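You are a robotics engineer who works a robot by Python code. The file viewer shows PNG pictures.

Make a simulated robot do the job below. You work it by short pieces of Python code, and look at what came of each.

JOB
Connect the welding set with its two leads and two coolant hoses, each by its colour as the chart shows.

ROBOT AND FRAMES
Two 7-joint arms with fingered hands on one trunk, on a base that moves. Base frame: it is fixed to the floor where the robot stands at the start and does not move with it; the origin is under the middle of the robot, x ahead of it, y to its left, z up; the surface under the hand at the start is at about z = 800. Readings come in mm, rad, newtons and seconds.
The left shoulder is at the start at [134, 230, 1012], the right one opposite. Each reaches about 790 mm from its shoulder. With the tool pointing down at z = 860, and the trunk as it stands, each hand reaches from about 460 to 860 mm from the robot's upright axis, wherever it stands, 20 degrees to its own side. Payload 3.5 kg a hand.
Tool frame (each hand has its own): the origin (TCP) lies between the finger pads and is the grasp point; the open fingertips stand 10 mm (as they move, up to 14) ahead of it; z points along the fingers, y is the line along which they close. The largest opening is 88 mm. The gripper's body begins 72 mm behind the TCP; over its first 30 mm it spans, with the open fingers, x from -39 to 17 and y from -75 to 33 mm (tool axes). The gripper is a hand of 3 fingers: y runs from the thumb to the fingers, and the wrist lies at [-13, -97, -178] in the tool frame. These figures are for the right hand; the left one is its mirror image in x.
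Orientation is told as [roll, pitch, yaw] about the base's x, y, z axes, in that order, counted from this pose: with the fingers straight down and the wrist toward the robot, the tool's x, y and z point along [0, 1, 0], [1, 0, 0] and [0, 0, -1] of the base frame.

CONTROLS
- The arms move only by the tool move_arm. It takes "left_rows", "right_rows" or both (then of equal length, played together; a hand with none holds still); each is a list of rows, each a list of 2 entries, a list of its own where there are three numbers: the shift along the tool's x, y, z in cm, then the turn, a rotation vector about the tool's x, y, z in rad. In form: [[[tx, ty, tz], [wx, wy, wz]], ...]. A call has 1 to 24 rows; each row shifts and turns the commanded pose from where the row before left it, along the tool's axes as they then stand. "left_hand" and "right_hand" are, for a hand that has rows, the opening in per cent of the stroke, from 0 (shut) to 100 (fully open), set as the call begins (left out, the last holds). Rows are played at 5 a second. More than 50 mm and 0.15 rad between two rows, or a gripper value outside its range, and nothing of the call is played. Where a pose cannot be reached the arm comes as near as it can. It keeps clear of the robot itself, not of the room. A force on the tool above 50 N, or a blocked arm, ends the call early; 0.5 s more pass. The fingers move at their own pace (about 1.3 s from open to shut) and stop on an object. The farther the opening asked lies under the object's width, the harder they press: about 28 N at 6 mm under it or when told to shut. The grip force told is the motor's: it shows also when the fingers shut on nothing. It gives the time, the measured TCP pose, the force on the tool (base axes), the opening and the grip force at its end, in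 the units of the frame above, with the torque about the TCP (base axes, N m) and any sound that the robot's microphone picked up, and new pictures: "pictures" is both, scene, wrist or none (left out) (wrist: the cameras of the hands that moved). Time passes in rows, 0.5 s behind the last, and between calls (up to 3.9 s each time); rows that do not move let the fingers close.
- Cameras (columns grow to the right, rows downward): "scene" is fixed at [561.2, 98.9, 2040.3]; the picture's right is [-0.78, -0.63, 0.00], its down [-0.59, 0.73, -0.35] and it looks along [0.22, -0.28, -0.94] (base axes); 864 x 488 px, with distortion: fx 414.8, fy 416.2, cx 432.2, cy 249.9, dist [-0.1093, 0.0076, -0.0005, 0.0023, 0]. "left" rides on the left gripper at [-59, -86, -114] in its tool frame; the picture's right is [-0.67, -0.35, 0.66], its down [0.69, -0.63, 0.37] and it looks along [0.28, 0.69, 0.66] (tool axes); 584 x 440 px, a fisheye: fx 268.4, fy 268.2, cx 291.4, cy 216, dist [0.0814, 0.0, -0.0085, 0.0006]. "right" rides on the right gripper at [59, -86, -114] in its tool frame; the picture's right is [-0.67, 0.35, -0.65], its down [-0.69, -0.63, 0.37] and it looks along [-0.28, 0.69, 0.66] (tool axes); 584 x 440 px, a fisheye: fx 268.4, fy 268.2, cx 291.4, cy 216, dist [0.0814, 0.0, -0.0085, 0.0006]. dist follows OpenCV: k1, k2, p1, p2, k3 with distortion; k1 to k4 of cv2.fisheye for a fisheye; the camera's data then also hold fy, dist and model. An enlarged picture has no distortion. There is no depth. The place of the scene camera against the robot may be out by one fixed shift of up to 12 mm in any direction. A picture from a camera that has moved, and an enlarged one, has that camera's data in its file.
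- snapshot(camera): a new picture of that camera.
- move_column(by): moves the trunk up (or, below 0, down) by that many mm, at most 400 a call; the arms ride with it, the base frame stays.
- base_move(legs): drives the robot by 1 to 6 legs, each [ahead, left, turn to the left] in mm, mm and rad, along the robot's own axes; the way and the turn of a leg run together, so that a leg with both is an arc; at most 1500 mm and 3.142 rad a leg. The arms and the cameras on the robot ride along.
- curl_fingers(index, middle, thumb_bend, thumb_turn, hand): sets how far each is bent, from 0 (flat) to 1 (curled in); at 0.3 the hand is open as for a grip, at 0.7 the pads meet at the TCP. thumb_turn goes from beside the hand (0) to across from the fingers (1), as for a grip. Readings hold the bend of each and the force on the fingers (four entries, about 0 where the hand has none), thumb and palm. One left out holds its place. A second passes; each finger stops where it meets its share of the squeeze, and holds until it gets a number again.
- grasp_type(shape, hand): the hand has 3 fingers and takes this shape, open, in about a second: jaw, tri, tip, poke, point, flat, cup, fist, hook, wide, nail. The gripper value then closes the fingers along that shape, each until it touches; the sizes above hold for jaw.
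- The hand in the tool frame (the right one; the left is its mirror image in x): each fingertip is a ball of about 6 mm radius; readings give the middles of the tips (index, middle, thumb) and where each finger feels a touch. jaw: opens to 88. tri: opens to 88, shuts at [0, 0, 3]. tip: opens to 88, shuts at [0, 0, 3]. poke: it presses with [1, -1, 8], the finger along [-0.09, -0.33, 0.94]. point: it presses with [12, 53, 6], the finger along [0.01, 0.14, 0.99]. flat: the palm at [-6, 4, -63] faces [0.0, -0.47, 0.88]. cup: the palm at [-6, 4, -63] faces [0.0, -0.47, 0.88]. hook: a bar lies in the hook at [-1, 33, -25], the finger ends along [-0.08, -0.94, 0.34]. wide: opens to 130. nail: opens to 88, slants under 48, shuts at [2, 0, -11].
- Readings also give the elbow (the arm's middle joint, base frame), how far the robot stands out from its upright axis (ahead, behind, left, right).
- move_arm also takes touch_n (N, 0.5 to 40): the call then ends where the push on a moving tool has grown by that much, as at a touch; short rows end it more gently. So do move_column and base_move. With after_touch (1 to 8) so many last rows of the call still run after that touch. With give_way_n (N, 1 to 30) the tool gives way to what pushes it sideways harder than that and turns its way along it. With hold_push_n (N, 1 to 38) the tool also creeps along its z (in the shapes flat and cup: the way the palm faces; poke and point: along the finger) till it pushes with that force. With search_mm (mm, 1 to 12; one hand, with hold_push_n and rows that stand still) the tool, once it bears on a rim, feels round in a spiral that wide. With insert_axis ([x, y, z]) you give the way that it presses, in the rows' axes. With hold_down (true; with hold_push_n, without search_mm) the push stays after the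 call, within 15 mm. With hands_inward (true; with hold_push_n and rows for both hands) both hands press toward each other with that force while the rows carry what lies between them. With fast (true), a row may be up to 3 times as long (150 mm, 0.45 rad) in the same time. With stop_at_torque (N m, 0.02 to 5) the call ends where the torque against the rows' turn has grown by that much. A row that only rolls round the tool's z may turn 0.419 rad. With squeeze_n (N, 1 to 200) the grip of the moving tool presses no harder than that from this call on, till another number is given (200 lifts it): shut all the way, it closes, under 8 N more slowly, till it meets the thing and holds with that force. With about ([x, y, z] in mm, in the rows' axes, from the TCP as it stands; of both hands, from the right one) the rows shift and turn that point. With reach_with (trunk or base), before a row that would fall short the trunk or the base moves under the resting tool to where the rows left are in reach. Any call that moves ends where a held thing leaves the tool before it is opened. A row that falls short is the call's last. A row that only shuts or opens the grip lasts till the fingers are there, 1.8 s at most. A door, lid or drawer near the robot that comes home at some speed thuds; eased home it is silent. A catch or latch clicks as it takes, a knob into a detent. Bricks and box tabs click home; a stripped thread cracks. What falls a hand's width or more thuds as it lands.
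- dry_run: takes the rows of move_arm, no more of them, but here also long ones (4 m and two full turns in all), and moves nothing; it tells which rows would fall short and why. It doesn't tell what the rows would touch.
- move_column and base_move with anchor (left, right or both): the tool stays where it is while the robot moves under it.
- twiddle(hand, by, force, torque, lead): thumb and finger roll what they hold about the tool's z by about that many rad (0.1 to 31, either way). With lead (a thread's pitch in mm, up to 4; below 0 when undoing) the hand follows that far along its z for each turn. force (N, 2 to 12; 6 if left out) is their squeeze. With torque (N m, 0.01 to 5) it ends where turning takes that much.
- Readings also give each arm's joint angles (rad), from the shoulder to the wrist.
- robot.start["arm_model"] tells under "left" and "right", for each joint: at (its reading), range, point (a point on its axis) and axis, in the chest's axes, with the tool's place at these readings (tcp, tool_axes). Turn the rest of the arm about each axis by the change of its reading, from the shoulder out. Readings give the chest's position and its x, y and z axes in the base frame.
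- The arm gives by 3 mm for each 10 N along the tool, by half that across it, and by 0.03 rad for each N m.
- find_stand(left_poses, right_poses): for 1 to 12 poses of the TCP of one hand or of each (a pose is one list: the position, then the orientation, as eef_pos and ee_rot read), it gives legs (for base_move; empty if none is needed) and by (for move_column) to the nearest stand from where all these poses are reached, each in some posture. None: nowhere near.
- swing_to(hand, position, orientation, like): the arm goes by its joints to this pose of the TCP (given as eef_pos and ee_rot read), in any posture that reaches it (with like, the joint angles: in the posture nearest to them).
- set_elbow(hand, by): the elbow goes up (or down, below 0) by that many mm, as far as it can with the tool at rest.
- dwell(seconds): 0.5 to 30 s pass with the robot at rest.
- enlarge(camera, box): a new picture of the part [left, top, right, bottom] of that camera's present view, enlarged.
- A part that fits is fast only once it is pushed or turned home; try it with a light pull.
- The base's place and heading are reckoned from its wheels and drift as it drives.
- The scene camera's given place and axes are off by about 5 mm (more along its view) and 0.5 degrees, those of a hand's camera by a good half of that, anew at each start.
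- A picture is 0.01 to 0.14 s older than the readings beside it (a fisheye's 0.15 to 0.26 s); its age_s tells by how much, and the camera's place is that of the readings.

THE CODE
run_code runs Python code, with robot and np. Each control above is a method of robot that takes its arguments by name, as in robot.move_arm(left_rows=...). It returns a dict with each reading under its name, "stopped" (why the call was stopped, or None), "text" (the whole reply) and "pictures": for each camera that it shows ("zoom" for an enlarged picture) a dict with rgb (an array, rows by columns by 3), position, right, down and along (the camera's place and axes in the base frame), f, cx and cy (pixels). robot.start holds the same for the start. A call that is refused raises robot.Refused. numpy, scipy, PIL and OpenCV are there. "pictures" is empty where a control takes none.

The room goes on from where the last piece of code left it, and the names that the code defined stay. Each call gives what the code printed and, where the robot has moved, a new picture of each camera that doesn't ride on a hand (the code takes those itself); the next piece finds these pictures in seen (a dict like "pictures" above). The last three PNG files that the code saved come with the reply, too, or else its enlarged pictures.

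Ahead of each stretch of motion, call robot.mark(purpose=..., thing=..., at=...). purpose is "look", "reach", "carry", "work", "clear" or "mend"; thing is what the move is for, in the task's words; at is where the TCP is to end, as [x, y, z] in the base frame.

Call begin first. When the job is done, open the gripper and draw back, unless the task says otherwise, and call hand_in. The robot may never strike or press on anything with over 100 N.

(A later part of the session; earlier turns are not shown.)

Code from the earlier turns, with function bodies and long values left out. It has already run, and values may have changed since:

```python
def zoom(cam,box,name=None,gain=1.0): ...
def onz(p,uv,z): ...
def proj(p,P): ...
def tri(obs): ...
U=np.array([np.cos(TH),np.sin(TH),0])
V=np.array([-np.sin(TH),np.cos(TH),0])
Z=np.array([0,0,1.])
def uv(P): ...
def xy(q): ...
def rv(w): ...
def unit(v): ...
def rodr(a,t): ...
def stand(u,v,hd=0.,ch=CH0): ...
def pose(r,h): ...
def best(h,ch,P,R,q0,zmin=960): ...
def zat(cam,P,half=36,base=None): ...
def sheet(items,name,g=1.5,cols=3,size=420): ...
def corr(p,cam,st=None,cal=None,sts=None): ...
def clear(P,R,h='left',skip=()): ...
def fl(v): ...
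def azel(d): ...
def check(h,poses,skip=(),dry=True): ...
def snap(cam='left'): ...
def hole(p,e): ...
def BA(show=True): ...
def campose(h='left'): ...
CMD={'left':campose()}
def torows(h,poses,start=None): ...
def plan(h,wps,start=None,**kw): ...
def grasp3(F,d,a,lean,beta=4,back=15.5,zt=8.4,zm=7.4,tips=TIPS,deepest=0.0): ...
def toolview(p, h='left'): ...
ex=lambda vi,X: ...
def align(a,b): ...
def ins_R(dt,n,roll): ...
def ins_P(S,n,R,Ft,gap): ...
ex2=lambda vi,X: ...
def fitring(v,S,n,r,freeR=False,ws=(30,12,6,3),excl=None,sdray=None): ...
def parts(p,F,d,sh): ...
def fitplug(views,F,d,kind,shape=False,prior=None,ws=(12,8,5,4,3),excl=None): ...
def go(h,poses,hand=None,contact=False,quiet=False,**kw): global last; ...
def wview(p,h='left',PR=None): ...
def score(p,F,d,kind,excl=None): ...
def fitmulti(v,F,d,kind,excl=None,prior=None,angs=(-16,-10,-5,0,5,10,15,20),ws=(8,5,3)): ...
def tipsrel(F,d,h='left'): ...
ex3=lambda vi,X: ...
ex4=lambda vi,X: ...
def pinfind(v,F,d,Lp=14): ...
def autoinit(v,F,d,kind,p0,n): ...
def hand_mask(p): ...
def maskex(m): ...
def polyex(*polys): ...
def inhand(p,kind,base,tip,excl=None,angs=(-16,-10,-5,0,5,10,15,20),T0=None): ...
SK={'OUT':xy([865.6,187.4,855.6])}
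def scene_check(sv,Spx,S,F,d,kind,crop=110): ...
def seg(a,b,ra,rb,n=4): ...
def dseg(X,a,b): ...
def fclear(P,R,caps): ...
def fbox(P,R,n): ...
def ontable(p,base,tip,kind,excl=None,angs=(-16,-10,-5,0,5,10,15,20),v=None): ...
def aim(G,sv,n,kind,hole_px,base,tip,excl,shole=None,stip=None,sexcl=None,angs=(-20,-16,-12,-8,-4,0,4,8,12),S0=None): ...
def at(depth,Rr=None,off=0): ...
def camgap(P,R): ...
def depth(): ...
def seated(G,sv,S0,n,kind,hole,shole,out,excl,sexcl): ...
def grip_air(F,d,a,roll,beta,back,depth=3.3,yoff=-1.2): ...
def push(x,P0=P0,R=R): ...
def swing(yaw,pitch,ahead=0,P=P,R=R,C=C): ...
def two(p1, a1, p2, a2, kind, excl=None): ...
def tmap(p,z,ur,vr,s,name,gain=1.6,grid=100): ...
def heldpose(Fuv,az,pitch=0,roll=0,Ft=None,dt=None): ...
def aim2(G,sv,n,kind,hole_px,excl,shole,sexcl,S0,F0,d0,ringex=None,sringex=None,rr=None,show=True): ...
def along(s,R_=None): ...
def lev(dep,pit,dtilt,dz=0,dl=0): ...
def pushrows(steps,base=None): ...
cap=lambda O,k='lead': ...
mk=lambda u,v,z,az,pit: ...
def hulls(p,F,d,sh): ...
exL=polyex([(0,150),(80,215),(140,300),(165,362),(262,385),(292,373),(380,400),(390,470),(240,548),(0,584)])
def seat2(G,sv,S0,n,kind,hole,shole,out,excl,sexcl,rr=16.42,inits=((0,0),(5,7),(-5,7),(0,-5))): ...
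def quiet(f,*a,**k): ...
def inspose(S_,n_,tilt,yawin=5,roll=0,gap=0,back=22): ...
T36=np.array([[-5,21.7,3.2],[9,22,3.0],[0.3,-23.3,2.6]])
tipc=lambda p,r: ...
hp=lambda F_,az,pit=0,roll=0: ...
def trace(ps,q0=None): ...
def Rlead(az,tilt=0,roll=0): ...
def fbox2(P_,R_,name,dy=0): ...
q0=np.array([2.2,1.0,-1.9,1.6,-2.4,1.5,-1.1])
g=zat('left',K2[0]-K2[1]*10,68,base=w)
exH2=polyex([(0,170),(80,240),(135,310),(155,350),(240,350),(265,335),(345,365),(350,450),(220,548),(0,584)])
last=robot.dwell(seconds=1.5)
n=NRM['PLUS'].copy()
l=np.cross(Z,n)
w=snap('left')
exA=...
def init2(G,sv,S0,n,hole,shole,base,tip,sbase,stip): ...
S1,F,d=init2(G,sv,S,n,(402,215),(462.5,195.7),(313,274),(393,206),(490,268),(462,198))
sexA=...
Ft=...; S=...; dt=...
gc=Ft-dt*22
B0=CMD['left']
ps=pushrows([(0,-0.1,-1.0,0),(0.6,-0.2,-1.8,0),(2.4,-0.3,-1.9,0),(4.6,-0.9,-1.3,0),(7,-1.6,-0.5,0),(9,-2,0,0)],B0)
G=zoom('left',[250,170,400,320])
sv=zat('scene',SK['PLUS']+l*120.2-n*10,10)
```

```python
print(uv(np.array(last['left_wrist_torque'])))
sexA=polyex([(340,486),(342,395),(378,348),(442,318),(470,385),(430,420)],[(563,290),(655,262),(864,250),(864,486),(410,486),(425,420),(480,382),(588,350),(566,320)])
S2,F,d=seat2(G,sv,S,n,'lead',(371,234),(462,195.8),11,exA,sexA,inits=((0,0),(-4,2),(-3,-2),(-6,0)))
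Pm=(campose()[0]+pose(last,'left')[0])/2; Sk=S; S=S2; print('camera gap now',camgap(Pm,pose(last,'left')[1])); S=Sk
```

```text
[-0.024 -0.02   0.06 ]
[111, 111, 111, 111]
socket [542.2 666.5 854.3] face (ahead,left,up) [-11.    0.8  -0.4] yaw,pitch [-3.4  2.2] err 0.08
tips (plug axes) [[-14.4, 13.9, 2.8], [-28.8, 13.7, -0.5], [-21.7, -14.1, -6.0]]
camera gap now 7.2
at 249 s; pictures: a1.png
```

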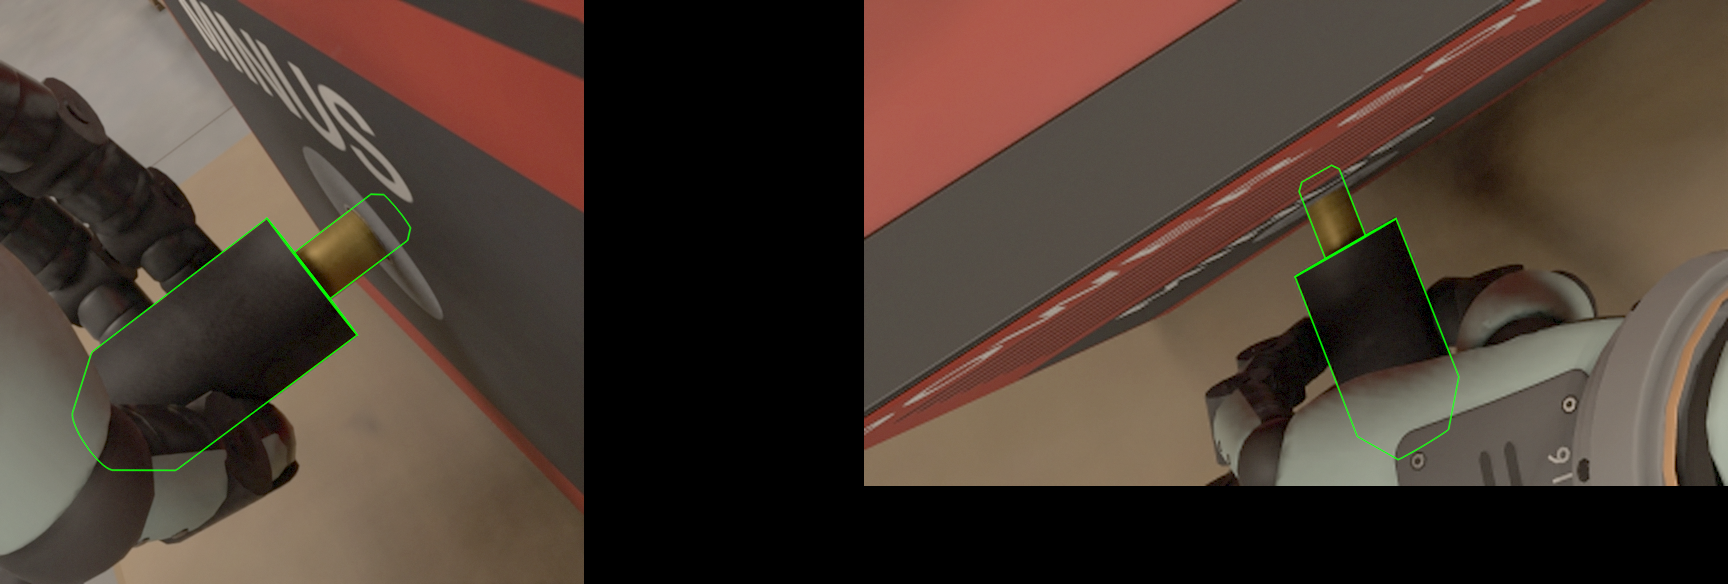

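```python
robot.mark(purpose='work',thing='press the black lead plug home in MINUS',at=fl(CMD['left'][0]+n*9))
def pushrows2(steps,base):
    P,R=base; c=P+R@gc; out=[]
    for a,lat,dz,yw,tl in steps:
        R_=rodr(Z,np.radians(yw))@R@rv(np.array([0,np.radians(-tl),0])); out.append((c+n*a+l*lat+Z*dz-R_@gc,R_))
    return out
B0=CMD['left']; gc=Ft-dt*22
ps=pushrows2([(0,-0.2,0.2,0,1),(0.4,-0.5,0.5,0,3.5),(1,-0.8,0.8,0,6.5),(2,-1,1,0,9),(3,-1,1,0,9)],B0); cg=[camgap(*p) for p in ps]; print(cg); assert cg[-1]>15
c,t=check('left',ps+[(ps[-1][0]+n*18,ps[-1][1])],skip=('table','power')); assert 'every row' in t
go('left',ps,hand=0,contact=True,squeeze_n=9,touch_n=10)
if not last['stopped']: CMD['left']=ps[-1]
G=zoom('left',[250,170,400,320]); sv=zat('scene',SK['PLUS']+l*120.2-n*10,10); sheet([G,sv],'b.png',2.0)
Pm=(campose()[0]+pose(last,'left')[0])/2; print(proj(wview(G,PR=(Pm,pose(last,'left')[1])),S2))
```

```text
[6.8, 12.2, 18.4, 23.1, 22.1]
6 rows; least clearance (110.6, 'powerH', 11, 5) | every row is in reach
t 250.5 stopped: None | tcp [513.3 667.6 853.5] F [-3.3  0.2 -1.5] gap 18.1 grip 9.1
   tips [[-4.3, 12.3, 3.4], [9.2, 11.3, 2.5], [-0.4, -16.2, 1.9]] ff [5.3, 2.0, 0.1, 0.1, 7.8, 0.0] q [1.936, 1.768, -2.135, 1.108, -2.234, 0.49, -1.515] elbow [ 216.  345. 1069.]
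    left_touch : [[-5.8, 10.2, 1.6], [7.5, 7.1, 0.4], [0.5, -12.7, 1.0]]
    left joints allow a turn about the tool's z of : [1.222, -1.047]
   miss [-1.7  1.9 -1.1] [ 0.04  0.19 -0.32]
[[352.93 260.67]]
at 251 s; pictures: scene, b.png
```

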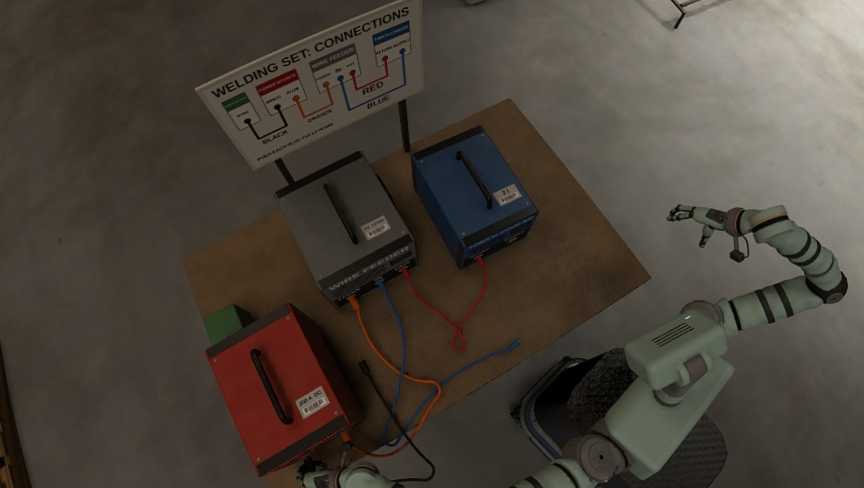

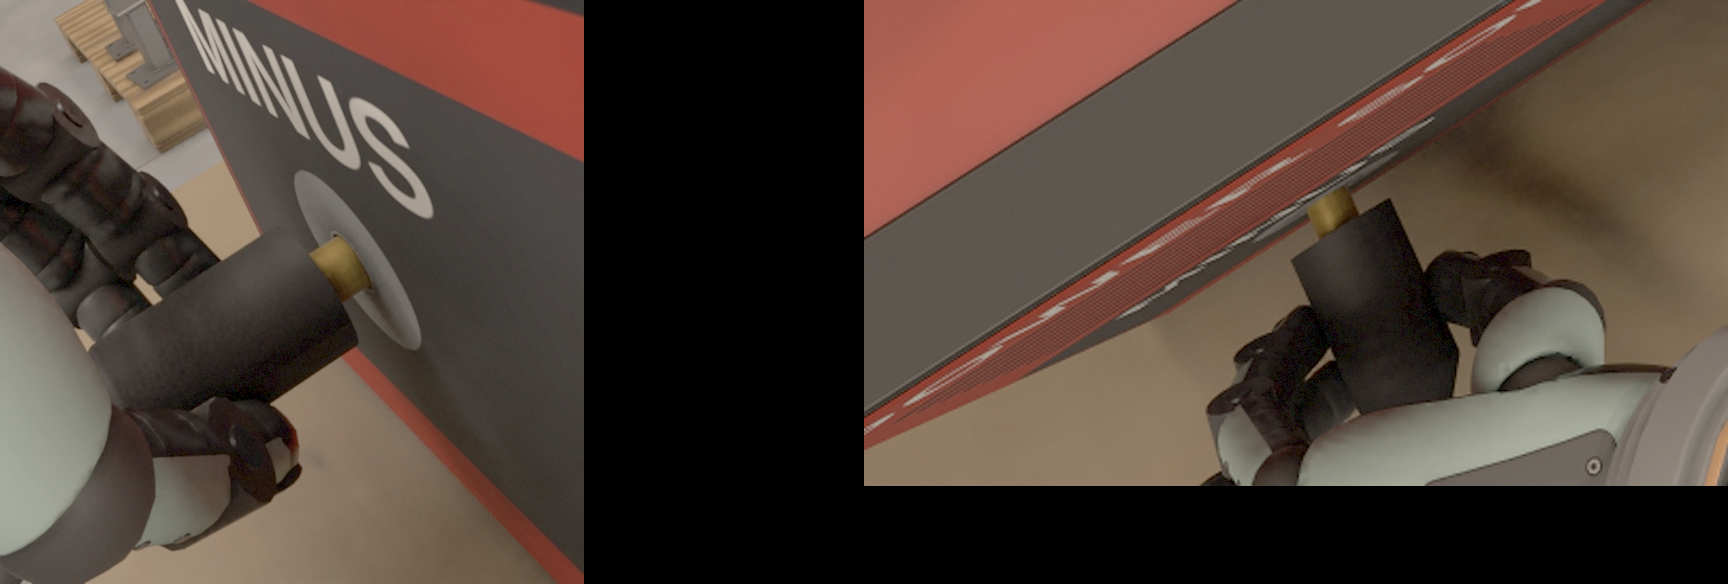

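```python
sexA=polyex([(340,486),(342,395),(372,345),(440,305),(470,355),(495,412),(440,440)],[(560,262),(660,245),(864,250),(864,486),(410,486),(440,430),(500,412),(598,398),(598,340),(566,300)])
S2,F,d=seat2(G,sv,S2,n,'lead',(353,261),(462,195.8),8,exA,sexA,inits=((0,0),(-4,2),(-3,-2),(2,2)))
```

```text
[82, 82, 82, 82]
socket [542.6 667.1 853.9] face (ahead,left,up) [-7.3  0.2 -0.1] yaw,pitch [-0.6  0.9] err 0.05
tips (plug axes) [[-15.0, 12.2, 3.1], [-27.6, 14.1, -1.5], [-22.2, -14.2, -5.8]]
at 251 s; pictures: a1.png
```

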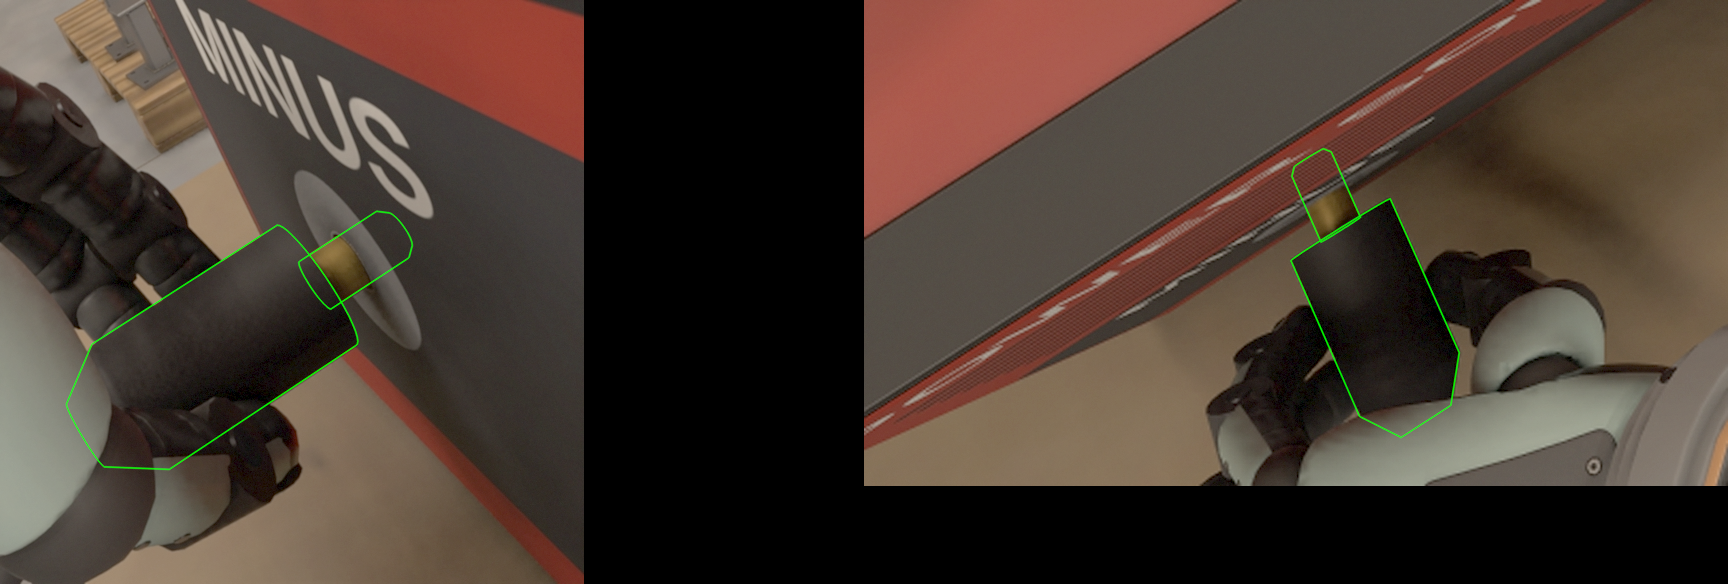

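```python
B0=CMD['left']; S=S2
st=[(0.2,0,0,0,0),(0.5,0,0,0,0)]+[(0.5+2.35*k,-0.42*k,-0.05*k,0.35*k,0) for k in range(1,8)]
ps=pushrows2(st,B0); print([camgap(*p) for p in ps])
go('left',ps,hand=0,contact=True,touch_n=23,squeeze_n=22)
if not last['stopped']: CMD['left']=ps[-1]
print(uv(np.array(last['left_wrist_torque'])))
G=zoom('left',[250,170,400,320]); sv=zat('scene',SK['PLUS']+l*120.2-n*10,10); sheet([G,sv],'b.png',2.0)
```

```text
[23.3, 23.0, 19.9, 16.8, 13.7, 10.6, 7.5, 4.4, 1.3]
t 252.7 stopped: None | tcp [523.7 668.  854.4] F [-19.    2.   -1.5] gap 14.4 grip 22.8
   tips [[-7.1, 11.5, 3.1], [9.7, 9.7, 3.0], [3.0, -14.9, 2.2]] ff [15.1, 7.5, 0.1, 0.1, 20.7, 0.0] q [1.927, 1.714, -2.128, 1.077, -2.274, 0.567, -1.459] elbow [ 236.  346. 1064.]
    left_touch : [[-5.6, 10.5, 2.6], [9.6, 6.8, 0.4], [3.0, -11.8, 0.7]]
    left joints allow a turn about the tool's z of : [1.222, -0.873]
    heard : snap
   miss [-9.   4.3 -0.4] [-0.19 -0.01  0.69]
[-0.039  0.017  0.13 ]
at 253 s; pictures: scene, b.png
```

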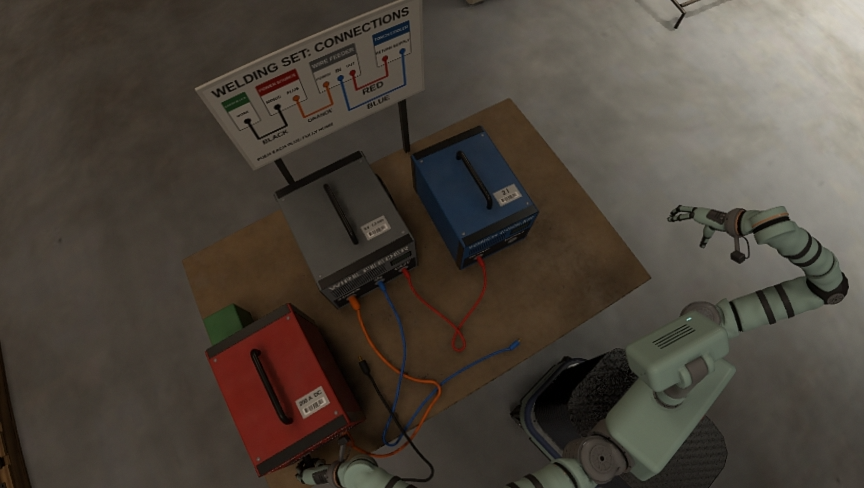

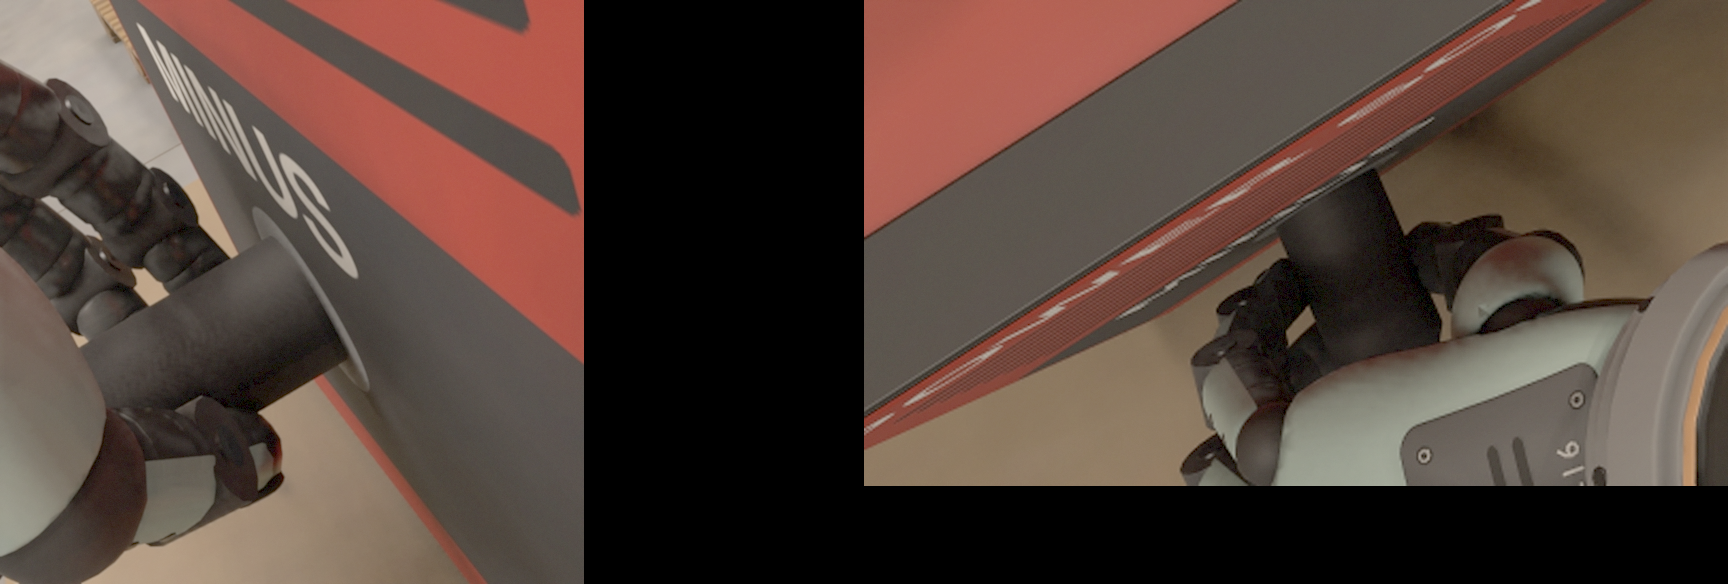

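```python
SK['MINUS']=S.copy()
robot.mark(purpose='work',thing='light pull on the black plug in MINUS',at=fl(CMD['left'][0]-n*16))
ps=pushrows2([(11,-1.8,-0.3,1.6,0),(5.5,-0.6,-0.3,0.8,0)]+[(0.8,0.6,-0.3,0.2,0)]*3,B0)
go('left',ps,contact=True); CMD['left']=ps[-1]
G=zoom('left',[250,170,400,320]); z1=zoom('scene',[290,310,570,468]); sheet([G,z1],'b.png',2.0)
```

```text
t 253.8 stopped: None | tcp [519.8 667.  853.3] F [ 4.6  1.5 -1.5] gap 14.0 grip 22.0
   tips [[-6.8, 13.3, 2.5], [9.7, 9.7, 3.0], [-0.4, -14.9, 2.1]] ff [14.7, 4.7, 0.1, 0.0, 19.5, 0.1] q [1.927, 1.758, -2.119, 1.1, -2.231, 0.508, -1.518] elbow [ 221.  346. 1066.]
    left_mean force : [3.46, 1.72, -1.62]
    left_touch : [[-7.8, 9.6, 2.9], [8.3, 7.2, 0.8], [-1.4, -11.5, 1.0]]
    right_mean force : [-0.26, 0.0, 0.03]
    left joints allow a turn about the tool's z of : [1.222, -1.047]
   miss [ 3.3  1.2 -1.1] [-0.17  0.29 -0.06]
at 254 s; pictures: scene, b.png
```

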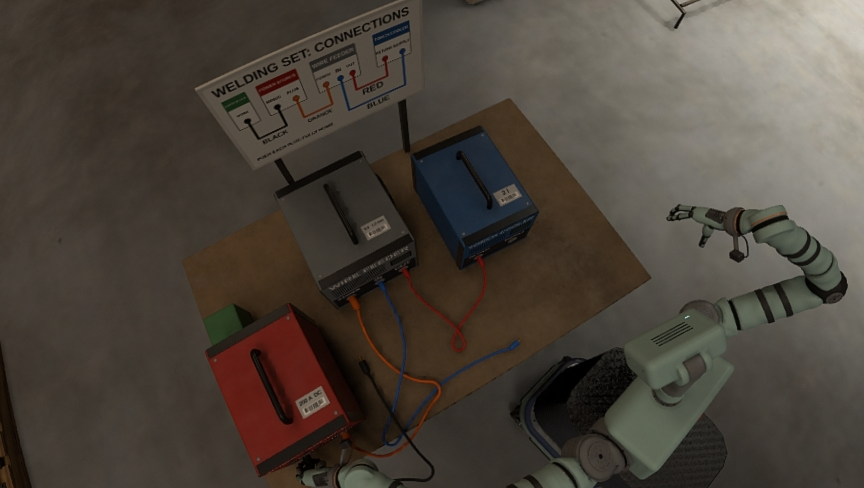

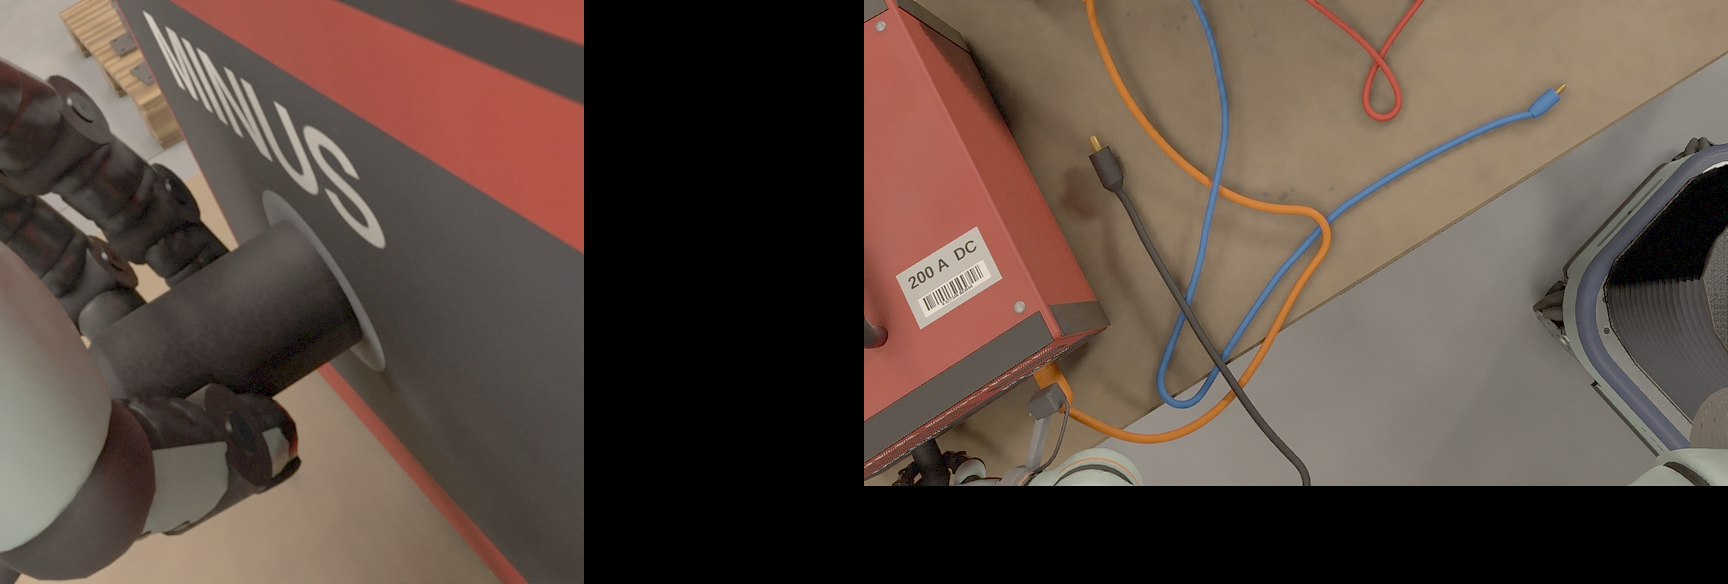

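```python
vz=corr(z1,'scene'); Fk=onz(vz,(236,152),840); so=zat('scene',Fk-U*15,12); vs=corr(so,'scene')
F,d,_,ims,e=fitplug([vz],Fk,unit(onz(vz,(231,137),840)-Fk),'lead',ws=(5,4,3),prior=lambda F_,d_:np.array([(F_[2]-840)/0.05,d_[2]/0.05]))
F,d,_,ims,e=fitplug([vs],F,d,'lead',ws=(14,10,6,4,3),prior=lambda F_,d_:np.array([(F_[2]-840)/3])); print(uv(F).round(1),azel(d),e)
K1=(F+xy([3.5,-3.5,0]),d); gz=zoom('scene',[185,285,275,365]); sheet([ims[0],gz],'a1.png',2.0)
Sw=xy([943,756,855]); nw=-V
PW={'work':inspose(Sw,nw,20,gap=-3),'pre':inspose(Sw,nw,20,gap=35),'look':(xy([860,830,960]),Rlead(-65,18,0)),'side':(xy([720,785,1080]),Rlead(-20,18,0))}
res=[]
for u in (110,150):
  for v in (520,600,680,760):
    for hh in (-30,-15,0,15):
        ch_=stand(u,v,np.radians(hh)); row=[]
        for k,(P_,R_) in PW.items():
            b=best('left',ch_,P_,R_,q0); row.append(round(float(b[0]),2) if b else -9)
        res.append((u,v,hh,row))
[print(r) for r in sorted(res,key=lambda r:-min(r[3]))[:8]]
```

```text
[693.2 425.9 816.1] (-1.5, 9.4) 0.10823073190917253
(150, 760, -15, [0.57, 0.49, 0.64, 0.26])
(110, 760, -15, [0.28, 0.22, 0.69, 0.32])
(150, 680, -15, [0.38, 0.26, 0.66, 0.22])
(150, 760, 0, [0.13, 0.14, 0.69, 0.33])
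(110, 760, -30, [0.46, 0.35, 0.59, 0.12])
(110, 680, -15, [0.13, 0.03, 0.71, 0.29])
(150, 760, -30, [0.68, 0.57, 0.53, 0.03])
(150, 680, 0, [0.09, 0.02, 0.71, 0.35])
at 254 s; pictures: a1.png
```

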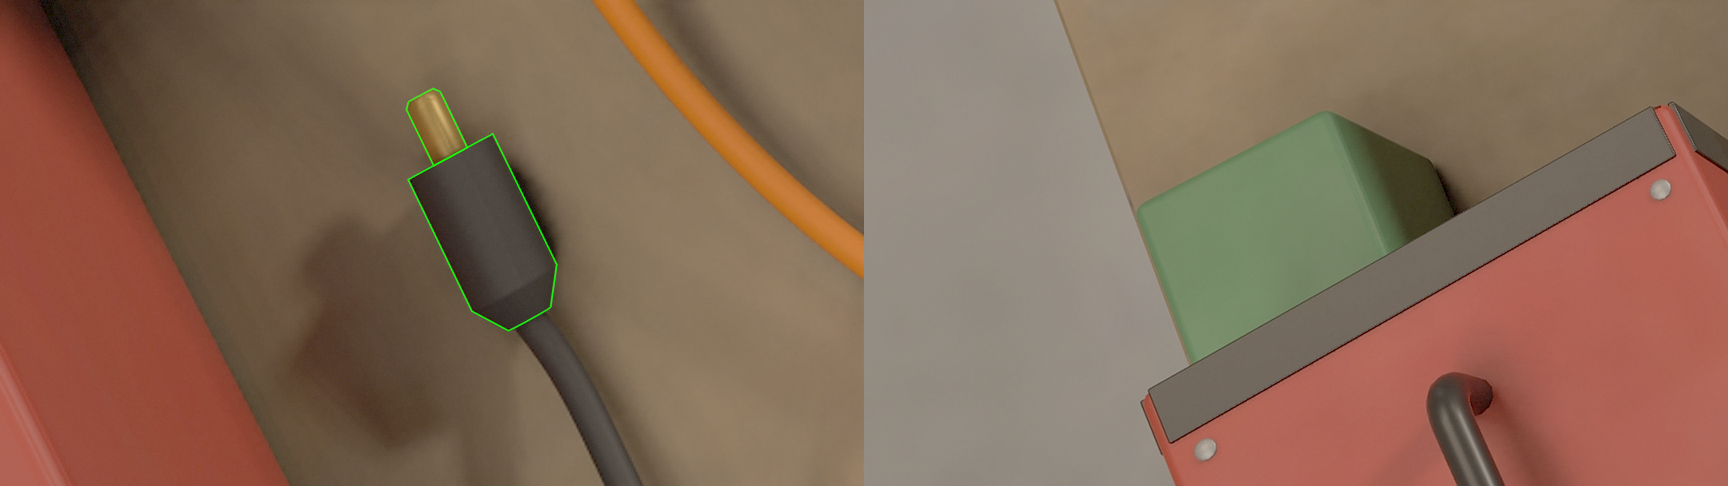

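```python
ch=(np.array(last['chest position']),np.array(last['chest axes']).T); qn=np.array(last['left_joint angles'])
K1=mk(695,423,830,-1.5,5)
Pg,Rg=grasp3(*K1,20,2,beta=4,back=22,zt=7.5,zm=7,tips=T36,deepest=-2); print(fbox2(Pg,Rg,'power',4))
b=best('left',ch,Pg,Rg,qn); print('grasp',round(b[0],2),b[1].round(2)); qg=b[1]
for pos in ([470,330,1150],[470,330,1100],[480,300,1130]):
  row={}
  for az in (20,45,70):
    for roll in (-50,-65,-80):
      b=best('left',ch,xy(pos),Rlead(az,15,roll),qg,zmin=900)
      if b is not None and b[0]>0.15: row[(az,roll)]=round(float(b[0]),2)
  print(pos,row)
chB=stand(150,760,np.radians(-15))
q=qg
for pos,az,roll in (([720,1062,1130],17,-75),([790,1010,1090],-5,-60),([850,950,1040],-28,-45),([900,880,960],-58,-25),([930,840,890],-82,-10),([943,800,857],-90,-5),([943,775,857],-90,-5)):
    b=best('left',chB,xy(pos),Rlead(az,18,roll),q,zmin=900); print(pos,None if b is None else (round(b[0],2),b[1].round(2),uv(b[2][3]).round(0)))
    if b: q=b[1]
```

```text
depth -2.0 tip z [26.1 20.3 22.8] rel [[-14.7, 21.3, -2.7], [-27.9, 22.7, -7.3], [-23.0, -23.1, -5.2]]
9.4
grasp 0.49 [ 2.07  1.46 -2.03  1.47 -2.37  1.09 -1.29]
[470, 330, 1150] {(20, -65): 0.23, (20, -80): 0.47, (45, -65): 0.53, (45, -80): 0.48, (70, -65): 0.57, (70, -80): 0.43}
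[470, 330, 1100] {(20, -50): 0.31, (20, -65): 0.57, (20, -80): 0.53, (45, -50): 0.36, (45, -65): 0.49, (45, -80): 0.37, (70, -50): 0.26, (70, -65): 0.48, (70, -80): 0.32}
[480, 300, 1130] {(20, -50): 0.23, (20, -65): 0.45, (20, -80): 0.58, (45, -50): 0.22, (45, -65): 0.58, (45, -80): 0.44, (70, -50): 0.15, (70, -65): 0.59, (70, -80): 0.41}
[720, 1062, 1130] (np.float64(0.46), array([ 2.43,  2.1 , -1.39,  1.66, -1.66,  1.99, -1.13]), array([ 408., 1234., 1079.]))
[790, 1010, 1090] (np.float64(0.74), array([ 2.15,  1.75, -1.27,  1.37, -1.8 ,  2.12, -1.63]), array([ 497., 1186., 1109.]))
[850, 950, 1040] (np.float64(0.76), array([ 2.15,  1.44, -1.37,  1.13, -1.95,  2.1 , -2.07]), array([ 566., 1119., 1114.]))
[900, 880, 960] (np.float64(0.72), array([ 2.25,  1.22, -1.79,  1.12, -1.69,  1.55, -2.28]), array([ 596., 1061., 1124.]))
[930, 840, 890] (np.float64(0.57), array([ 2.17,  1.14, -1.92,  1.18, -1.55,  1.03, -2.43]), array([ 610., 1045., 1105.]))
[943, 800, 857] (np.float64(0.54), array([ 2.08,  1.05, -1.87,  1.14, -1.55,  0.86, -2.46]), array([ 625., 1022., 1082.]))
[943, 775, 857] (np.float64(0.57), array([ 2.09,  0.99, -1.87,  1.1 , -1.56,  0.87, -2.43]), array([ 629., 1004., 1081.]))
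at 254 s; pictures: none, as the robot has not moved
```

```python
P,R=CMD['left']; P=P+n*2.5
robot.mark(purpose='clear',thing='black lead plug in MINUS',at=fl(P-R[:,2]*40))
go('left',[(P,R)]*2,hand=36,contact=True,squeeze_n=200)
pre=(Pg+Z*52-V*8,Rg)
wps=[(P+Z*38-l*10-n*14,R),(xy([487,560,920]),Rlead(0,20,2)),(xy([505,435,925]),Rlead(2,20,0)),(xy([600,410,900]),Rg),pre]
ps=plan('left',wps,vmax=44,wmax=0.14,blend=40); c,t=check('left',ps+[(Pg,Rg)]); print([min(fbox2(p,r,'power',4),clear(p,r,skip=('table',))[0]) for p,r in ps],last['left_finger_gap'])
assert 'every row' in t and last['left_finger_gap']>22
robot.mark(purpose='reach',thing='second plug of the black lead',at=fl(Pg))
go('left',ps)
w=snap('left'); g=zat('left',K1[0]-K1[1]*12,68,base=w); so=zat('scene',K1[0]-U*15,12); sheet([g,so],'a1.png',1.9); sheet([w],'w.png',1.5)
```

```text
t 254.7 stopped: None | tcp [519.2 666.5 854.9] F [ 0.1 -0.2 -0.3] gap 20.6 grip 0.1
   tips [[-6.3, 16.3, 3.2], [10.0, 14.3, 3.6], [-0.9, -19.4, 2.8]] ff [0.0, 0.0, 0.1, 0.1, 0.0, 0.0] q [1.923, 1.751, -2.119, 1.091, -2.217, 0.503, -1.525] elbow [ 221.  346. 1066.]
    left joints allow a turn about the tool's z of : [1.047, -1.047]
   miss [1.1 0.7 0.2] [-0.22  0.19 -0.1 ]
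12 rows; least clearance (13.2, 'table', 1, 11) | every row is in reach
[21.4, 29.7, 29.1, 40.0, 37.9, 32.5, 22.0, 14.5, 21.8, 19.3, 17.4] 20.6
Traceback (most recent call last):
  File "code210", line 7, in <module>
    assert 'every row' in t and last['left_finger_gap']>22
           ^^^^^^^^^^^^^^^^^^^^^^^^^^^^^^^^^^^^^^^^^^^^^^^
AssertionError
at 255 s; pictures: scene
```

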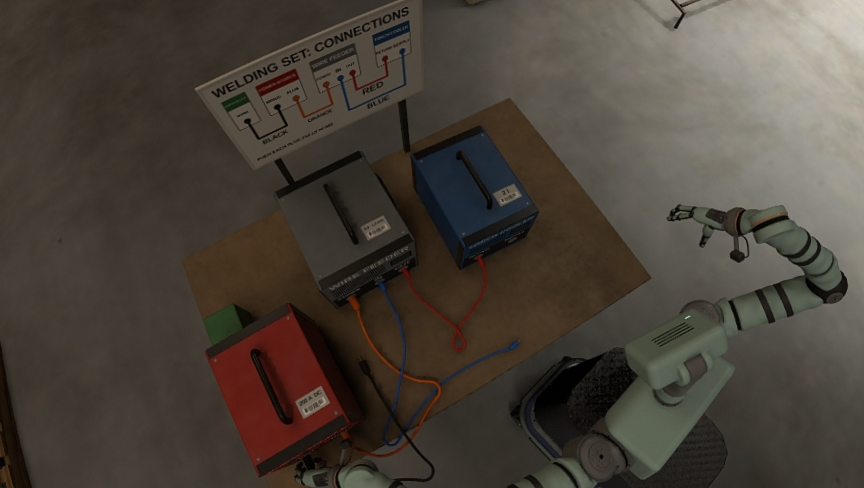

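```python
wps=[(P+Z*38-l*10-n*14,R),(xy([485,560,920]),Rlead(0,20,2)),(xy([503,420,925]),Rlead(2,20,0)),(xy([600,402,900]),Rg),pre]
ps=plan('left',wps,vmax=44,wmax=0.14,blend=40); c,t=check('left',ps+[(Pg,Rg)]); print([min(fbox2(p,r,'power',4),clear(p,r,skip=('table',))[0]) for p,r in ps])
assert 'every row' in t
robot.mark(purpose='reach',thing='second plug of the black lead',at=fl(Pg))
go('left',ps)
w=snap('left'); g=zat('left',K1[0]-K1[1]*12,68,base=w); so=zat('scene',K1[0]-U*15,12); sheet([g,so],'a1.png',1.9); sheet([w],'w.png',1.5)
```

```text
13 rows; least clearance (13.2, 'table', 1, 12) | every row is in reach
[20.7, 30.3, 30.3, 37.3, 42.3, 37.2, 41.4, 28.7, 26.3, 28.5, 21.4, 17.4]
t 258.2 stopped: None | tcp [672.1 416.5 876.1] F [-0.1  0.1  0.5] gap 31.8 grip 0.1
   tips [[-4.1, 22.1, 4.6], [9.4, 21.7, 2.3], [0.7, -23.5, 2.6]] ff [0.0, 0.1, 0.1, 0.0, 0.0, 0.0] q [2.075, 1.524, -1.861, 1.503, -2.382, 1.257, -1.468] elbow [ 289.  320. 1088.]
    left joints allow a turn about the tool's z of : [1.047, -1.396]
   miss [-1.2  1.  -1.8] [-0.21  0.18 -0.06]
at 258 s; pictures: scene, a1.png, w.png
```

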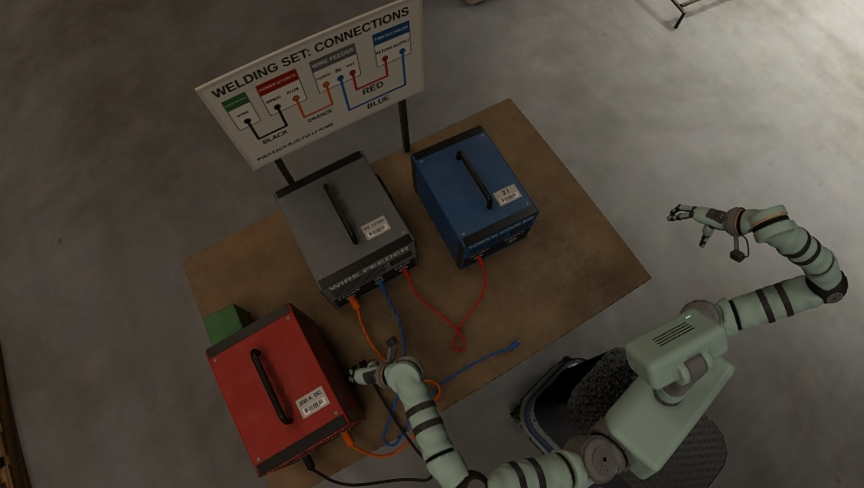

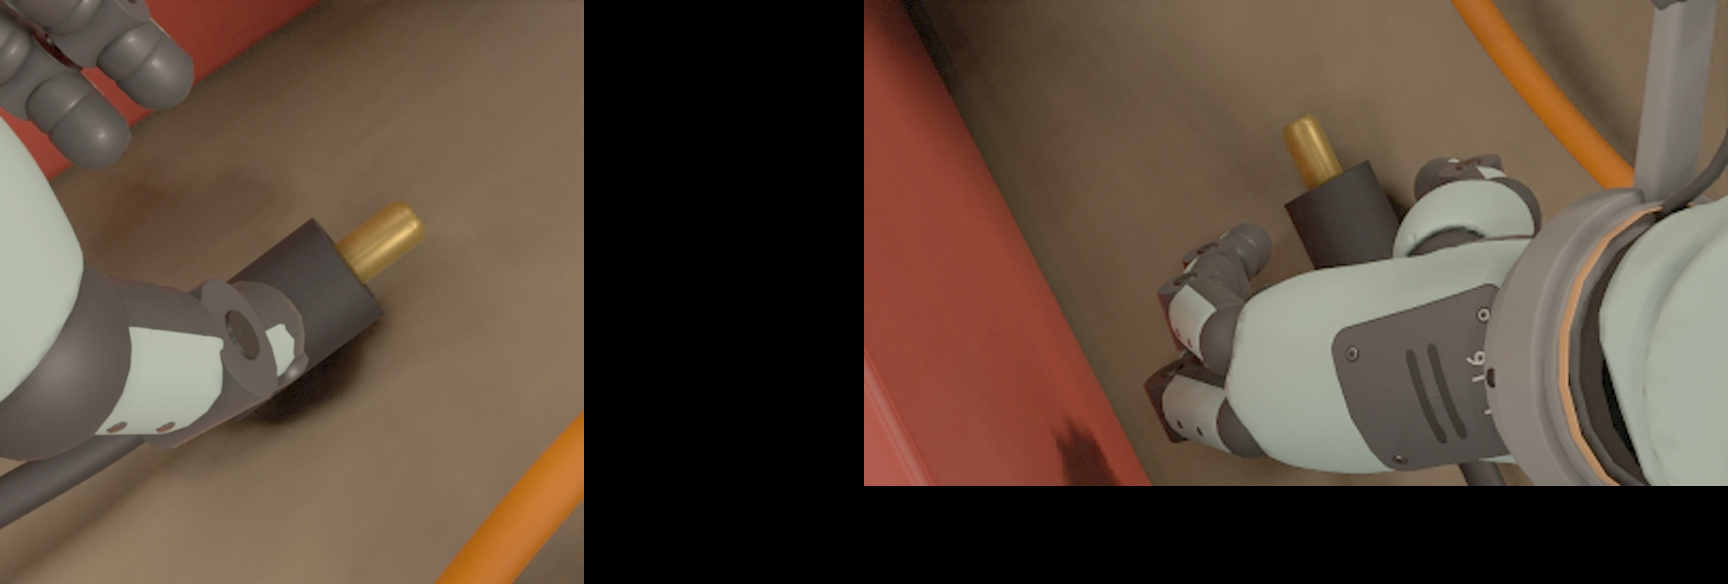

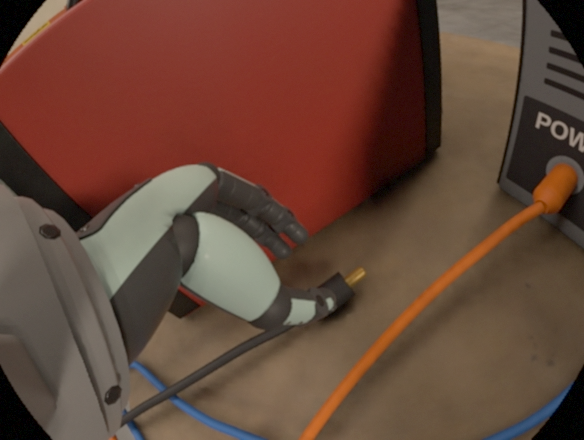

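```python
v=wview(g); vs=corr(so,'scene'); vs['position']=vs['position']+xy([3,-3.7,0])
exG=polyex([(0,260),(85,268),(205,282),(270,282),(305,320),(308,375),(180,448),(0,470)]); sexG=polyex([(370,486),(380,290),(450,268),(530,258),(535,215),(560,160),(864,160),(864,486)])
A,_=tri([(v,(350,265)),(vs,(465,183))]); B,_=tri([(v,(414,215)),(vs,(437,119))])
F,d,_,ims,e=fitplug([v,vs],A,unit(B-A),'lead',excl=lambda vi,X:(exG if vi==0 else sexG)(0,X),ws=(12,8,5,3,3)); print('joint',uv(F).round(1),azel(d),e)
F1,d1,_,im1,e=fitplug([v],F,d,'lead',excl=exG,ws=(5,3),prior=lambda F_,d_:np.array([(d_-d)@unit(F-v['position'])/0.005])); print('by size',uv(F1).round(1),azel(d1),e)
sheet(ims,'a1.png',1.9)
```

```text
joint [695.3 422.1 817.7] (-1.8, 11.1) 0.09623370528764112
by size [695.3 422.7 816.5] (-1.8, 11.0) 0.009128954014191613
at 258 s; pictures: a1.png
```

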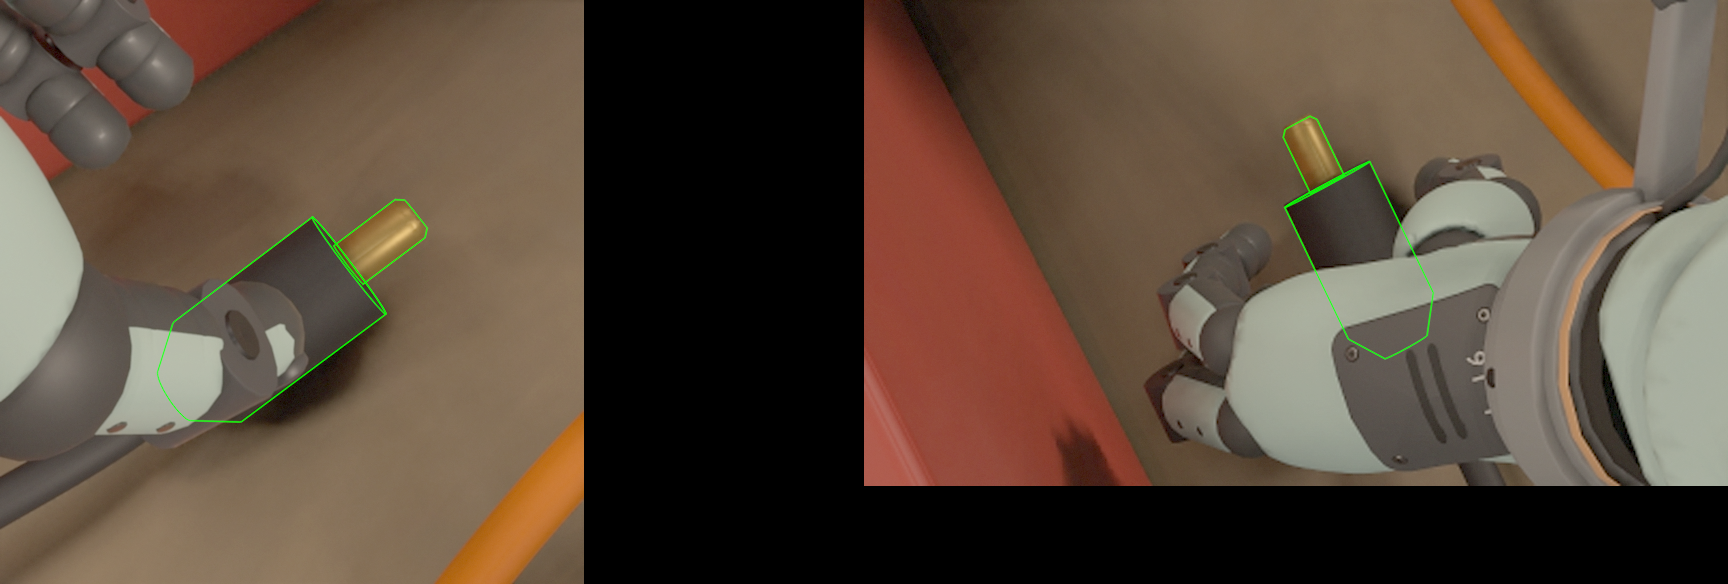

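```python
K1=mk(695.3,422.3,817.3,-1.8,11)
Pg,Rg=grasp3(*K1,12,1.5,beta=3,back=21.5,zt=7.8,zm=7.1,tips=T36,deepest=-4); print(fbox2(Pg,Rg,'power',4))
ps=plan('left',[(Pg+Z*26-V*1,Rg),(Pg+Z*11,Rg)],vmax=22,blend=14)+[(Pg+Z*7,Rg),(Pg+Z*3.5,Rg),(Pg+Z*1.2,Rg),(Pg,Rg)]; c,t=check('left',ps); assert 'every row' in t
go('left',ps,touch_n=2.5)
G=zoom('left',[240,190,380,330]); v=wview(G)
F,d,_,ims,e=fitplug([v],*K1,'lead',excl=exL,ws=(14,8,5,3,3)); print(uv(F).round(1),azel(d),e,tipsrel(F,d)); sheet(ims,'a1.png',2.0)
P,R=CMD['left']; print((P+np.array(last['left_fingertips'])@R.T)[:,2]-800)
```

```text
depth -0.3 tip z [12.5  7.2  9.8] rel [[-14.8, 21.4, -2.0], [-28.5, 22.5, -4.8], [-22.5, -23.2, -3.3]]
10.2
7 rows; least clearance (0.1, 'table', 1, 6) | every row is in reach
t 261.5 stopped: None | tcp [675.6 422.4 813.1] F [0.3 0.3 0.9] gap 31.8 grip 0.0
   tips [[-4.1, 22.1, 4.6], [9.4, 21.7, 2.3], [0.7, -23.5, 2.6]] ff [0.0, 0.5, 0.0, 0.1, 0.0, 0.0] q [1.937, 1.452, -1.864, 1.443, -2.396, 1.162, -1.365] elbow [ 312.  322. 1066.]
    left_touch : [None, [13.1, 22.0, 10.1], None]
    left joints allow a turn about the tool's z of : [2.269, -1.222]
   miss [ 1.4 -0.3  0.1] [ 0.02  0.13 -0.43]
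[695.  421.  816.2] (-1.5, 10.5) 0.0348895162075731 [[-14.0, 23.1, -2.8], [-27.7, 23.5, -3.5], [-21.8, -22.1, -2.6]]
[10.861  7.706  9.669]
at 261 s; pictures: scene, a1.png
```

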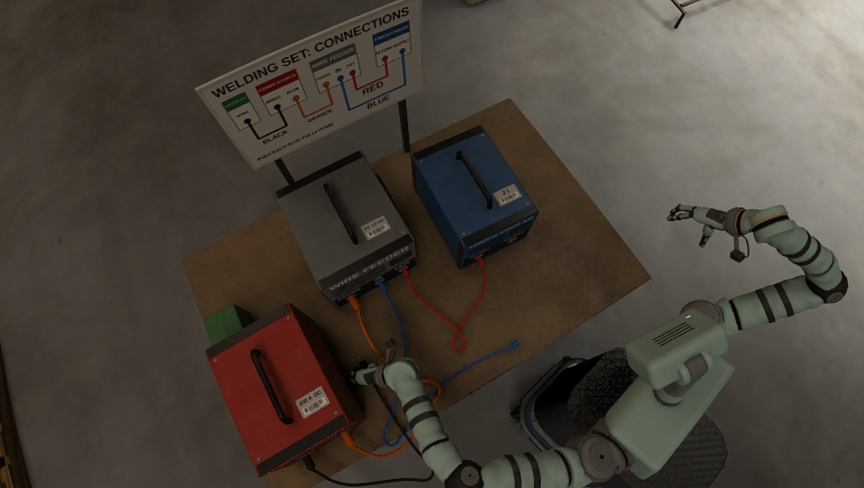

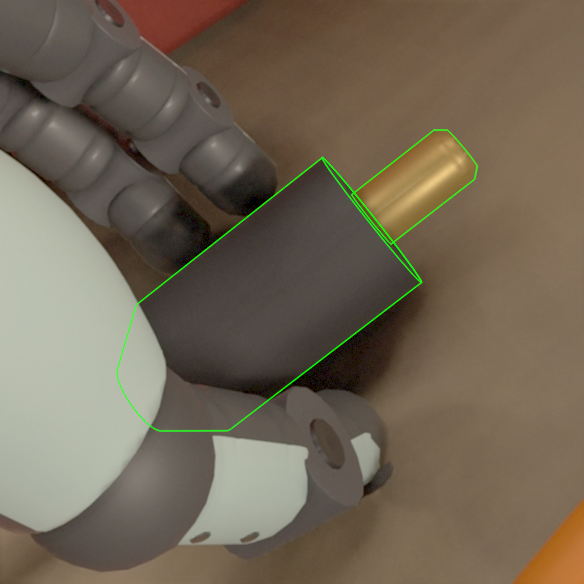

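```python
import inspect
print(F,d, uv(F))
print(last['text'])
```

```text
[800.413 140.015 816.173] [ 0.906 -0.381  0.183] [695.026 420.957 816.173]
t: 261.5
left_eef_pos: [782.8, 148.4, 813.1]
left_ee_rot: [-0.399, -0.025, 1.112]
left_wrist_force: [0.4, 0.2, 0.9]
left_wrist_torque: [0.03, 0.0, 0.0]
left_finger_gap: 31.8
left_gripper_force: 0.0
left_shape: jaw
left_bend: [0.55, 0.55, 0.56, 1.0]
left_finger forces: [0.0, 0.5, 0.0, 0.1, 0.0, 0.0]
left_fingertips: [[-4.1, 22.1, 4.6], [9.4, 21.7, 2.3], [0.7, -23.5, 2.6]]
left_touch: [-, [13.1, 22.0, 10.1], -]
left_joint angles: [1.937, 1.452, -1.864, 1.443, -2.396, 1.162, -1.365]
left_elbow: [407.5, 186.9, 1066.4]
right_eef_pos: [318.0, -598.3, 1121.2]
right_ee_rot: [0.004, 0.0, -0.151]
right_wrist_force: [0.6, -0.7, -0.3]
right_wrist_torque: [0.0, 0.06, -0.02]
right_finger_gap: 87.5
right_gripper_force: 0.0
right_shape: jaw
right_bend: [0.3, 0.3, 0.3, 0.97]
right_finger forces: [0.1, 0.0, 0.1, 0.0, 0.0, 0.0]
right_fingertips: [[4.5, 49.2, 1.8], [-8.7, 50.3, 2.9], [-0.1, -50.4, 0.4]]
right_joint angles: [1.396, 2.574, -0.278, 2.098, 2.875, -1.634, 0.953]
right_elbow: [-31.8, -669.2, 1170.4]
left joints allow a turn about the tool's z of: [2.269, -1.222]
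trunk travel left (down, up): [-89.0, 366.0]
robot x, y, heading: [26.6, -229.1, -0.151]
stands out: [711.0, 252.0, 547.0, 518.0]
chest position: [103.7, -242.5, 995.1]
chest axes: [[0.9266, -0.1418, -0.3483], [0.1512, 0.9885, -0.0002], [0.3443, -0.0525, 0.9374]]
at 261 s; pictures: none, as the robot has not moved
```

```python
P,R=CMD['left']
robot.mark(purpose='reach',thing='black lead plug',at=[float(x) for x in P])
go('left',[(P,R)]*4,hand=0,contact=True,squeeze_n=22)
G=zoom('left',[240,180,390,330])
out=fitplug([wview(G)],F,d,'lead',excl=exH2)
F2,d2=out[0],out[1]
print(uv(F2).round(1),azel(d2),out[-1], tipsrel(F2,d2))
sheet([out[3][0],snap('left')],'a1.png',1.8)
print(last['left_touch'])
```

```text
t 263.2 stopped: None | tcp [675.8 422.4 812.6] F [0.2 0.8 0.2] gap 14.0 grip 18.6
   tips [[-4.5, 12.0, 3.5], [10.5, 11.7, 3.9], [0.5, -15.3, 2.2]] ff [11.2, 5.0, 0.0, 0.0, 15.8, 0.1] q [1.937, 1.452, -1.864, 1.443, -2.396, 1.162, -1.365] elbow [ 312.  322. 1066.]
    left_mean force : [0.27, 0.34, 0.56]
    left_touch : [[-5.1, 9.6, 2.9], [9.6, 9.2, 2.3], [0.2, -12.4, 2.0]]
    right_mean force : [0.1, 0.13, 0.14]
    left joints allow a turn about the tool's z of : [2.269, -1.222]
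   miss [ 0.9 -0.2 -0.4] [ 0.01  0.09 -0.3 ]
[693.7 418.2 817.7] (-6.6, 10.8) 0.03801245018102203 [[-14.9, 14.6, -3.2], [-29.4, 14.0, -6.7], [-19.3, -12.8, -3.8]]
[[-5.1, 9.6, 2.9], [9.6, 9.2, 2.3], [0.2, -12.4, 2.0]]
at 264 s; pictures: scene, a1.png
```

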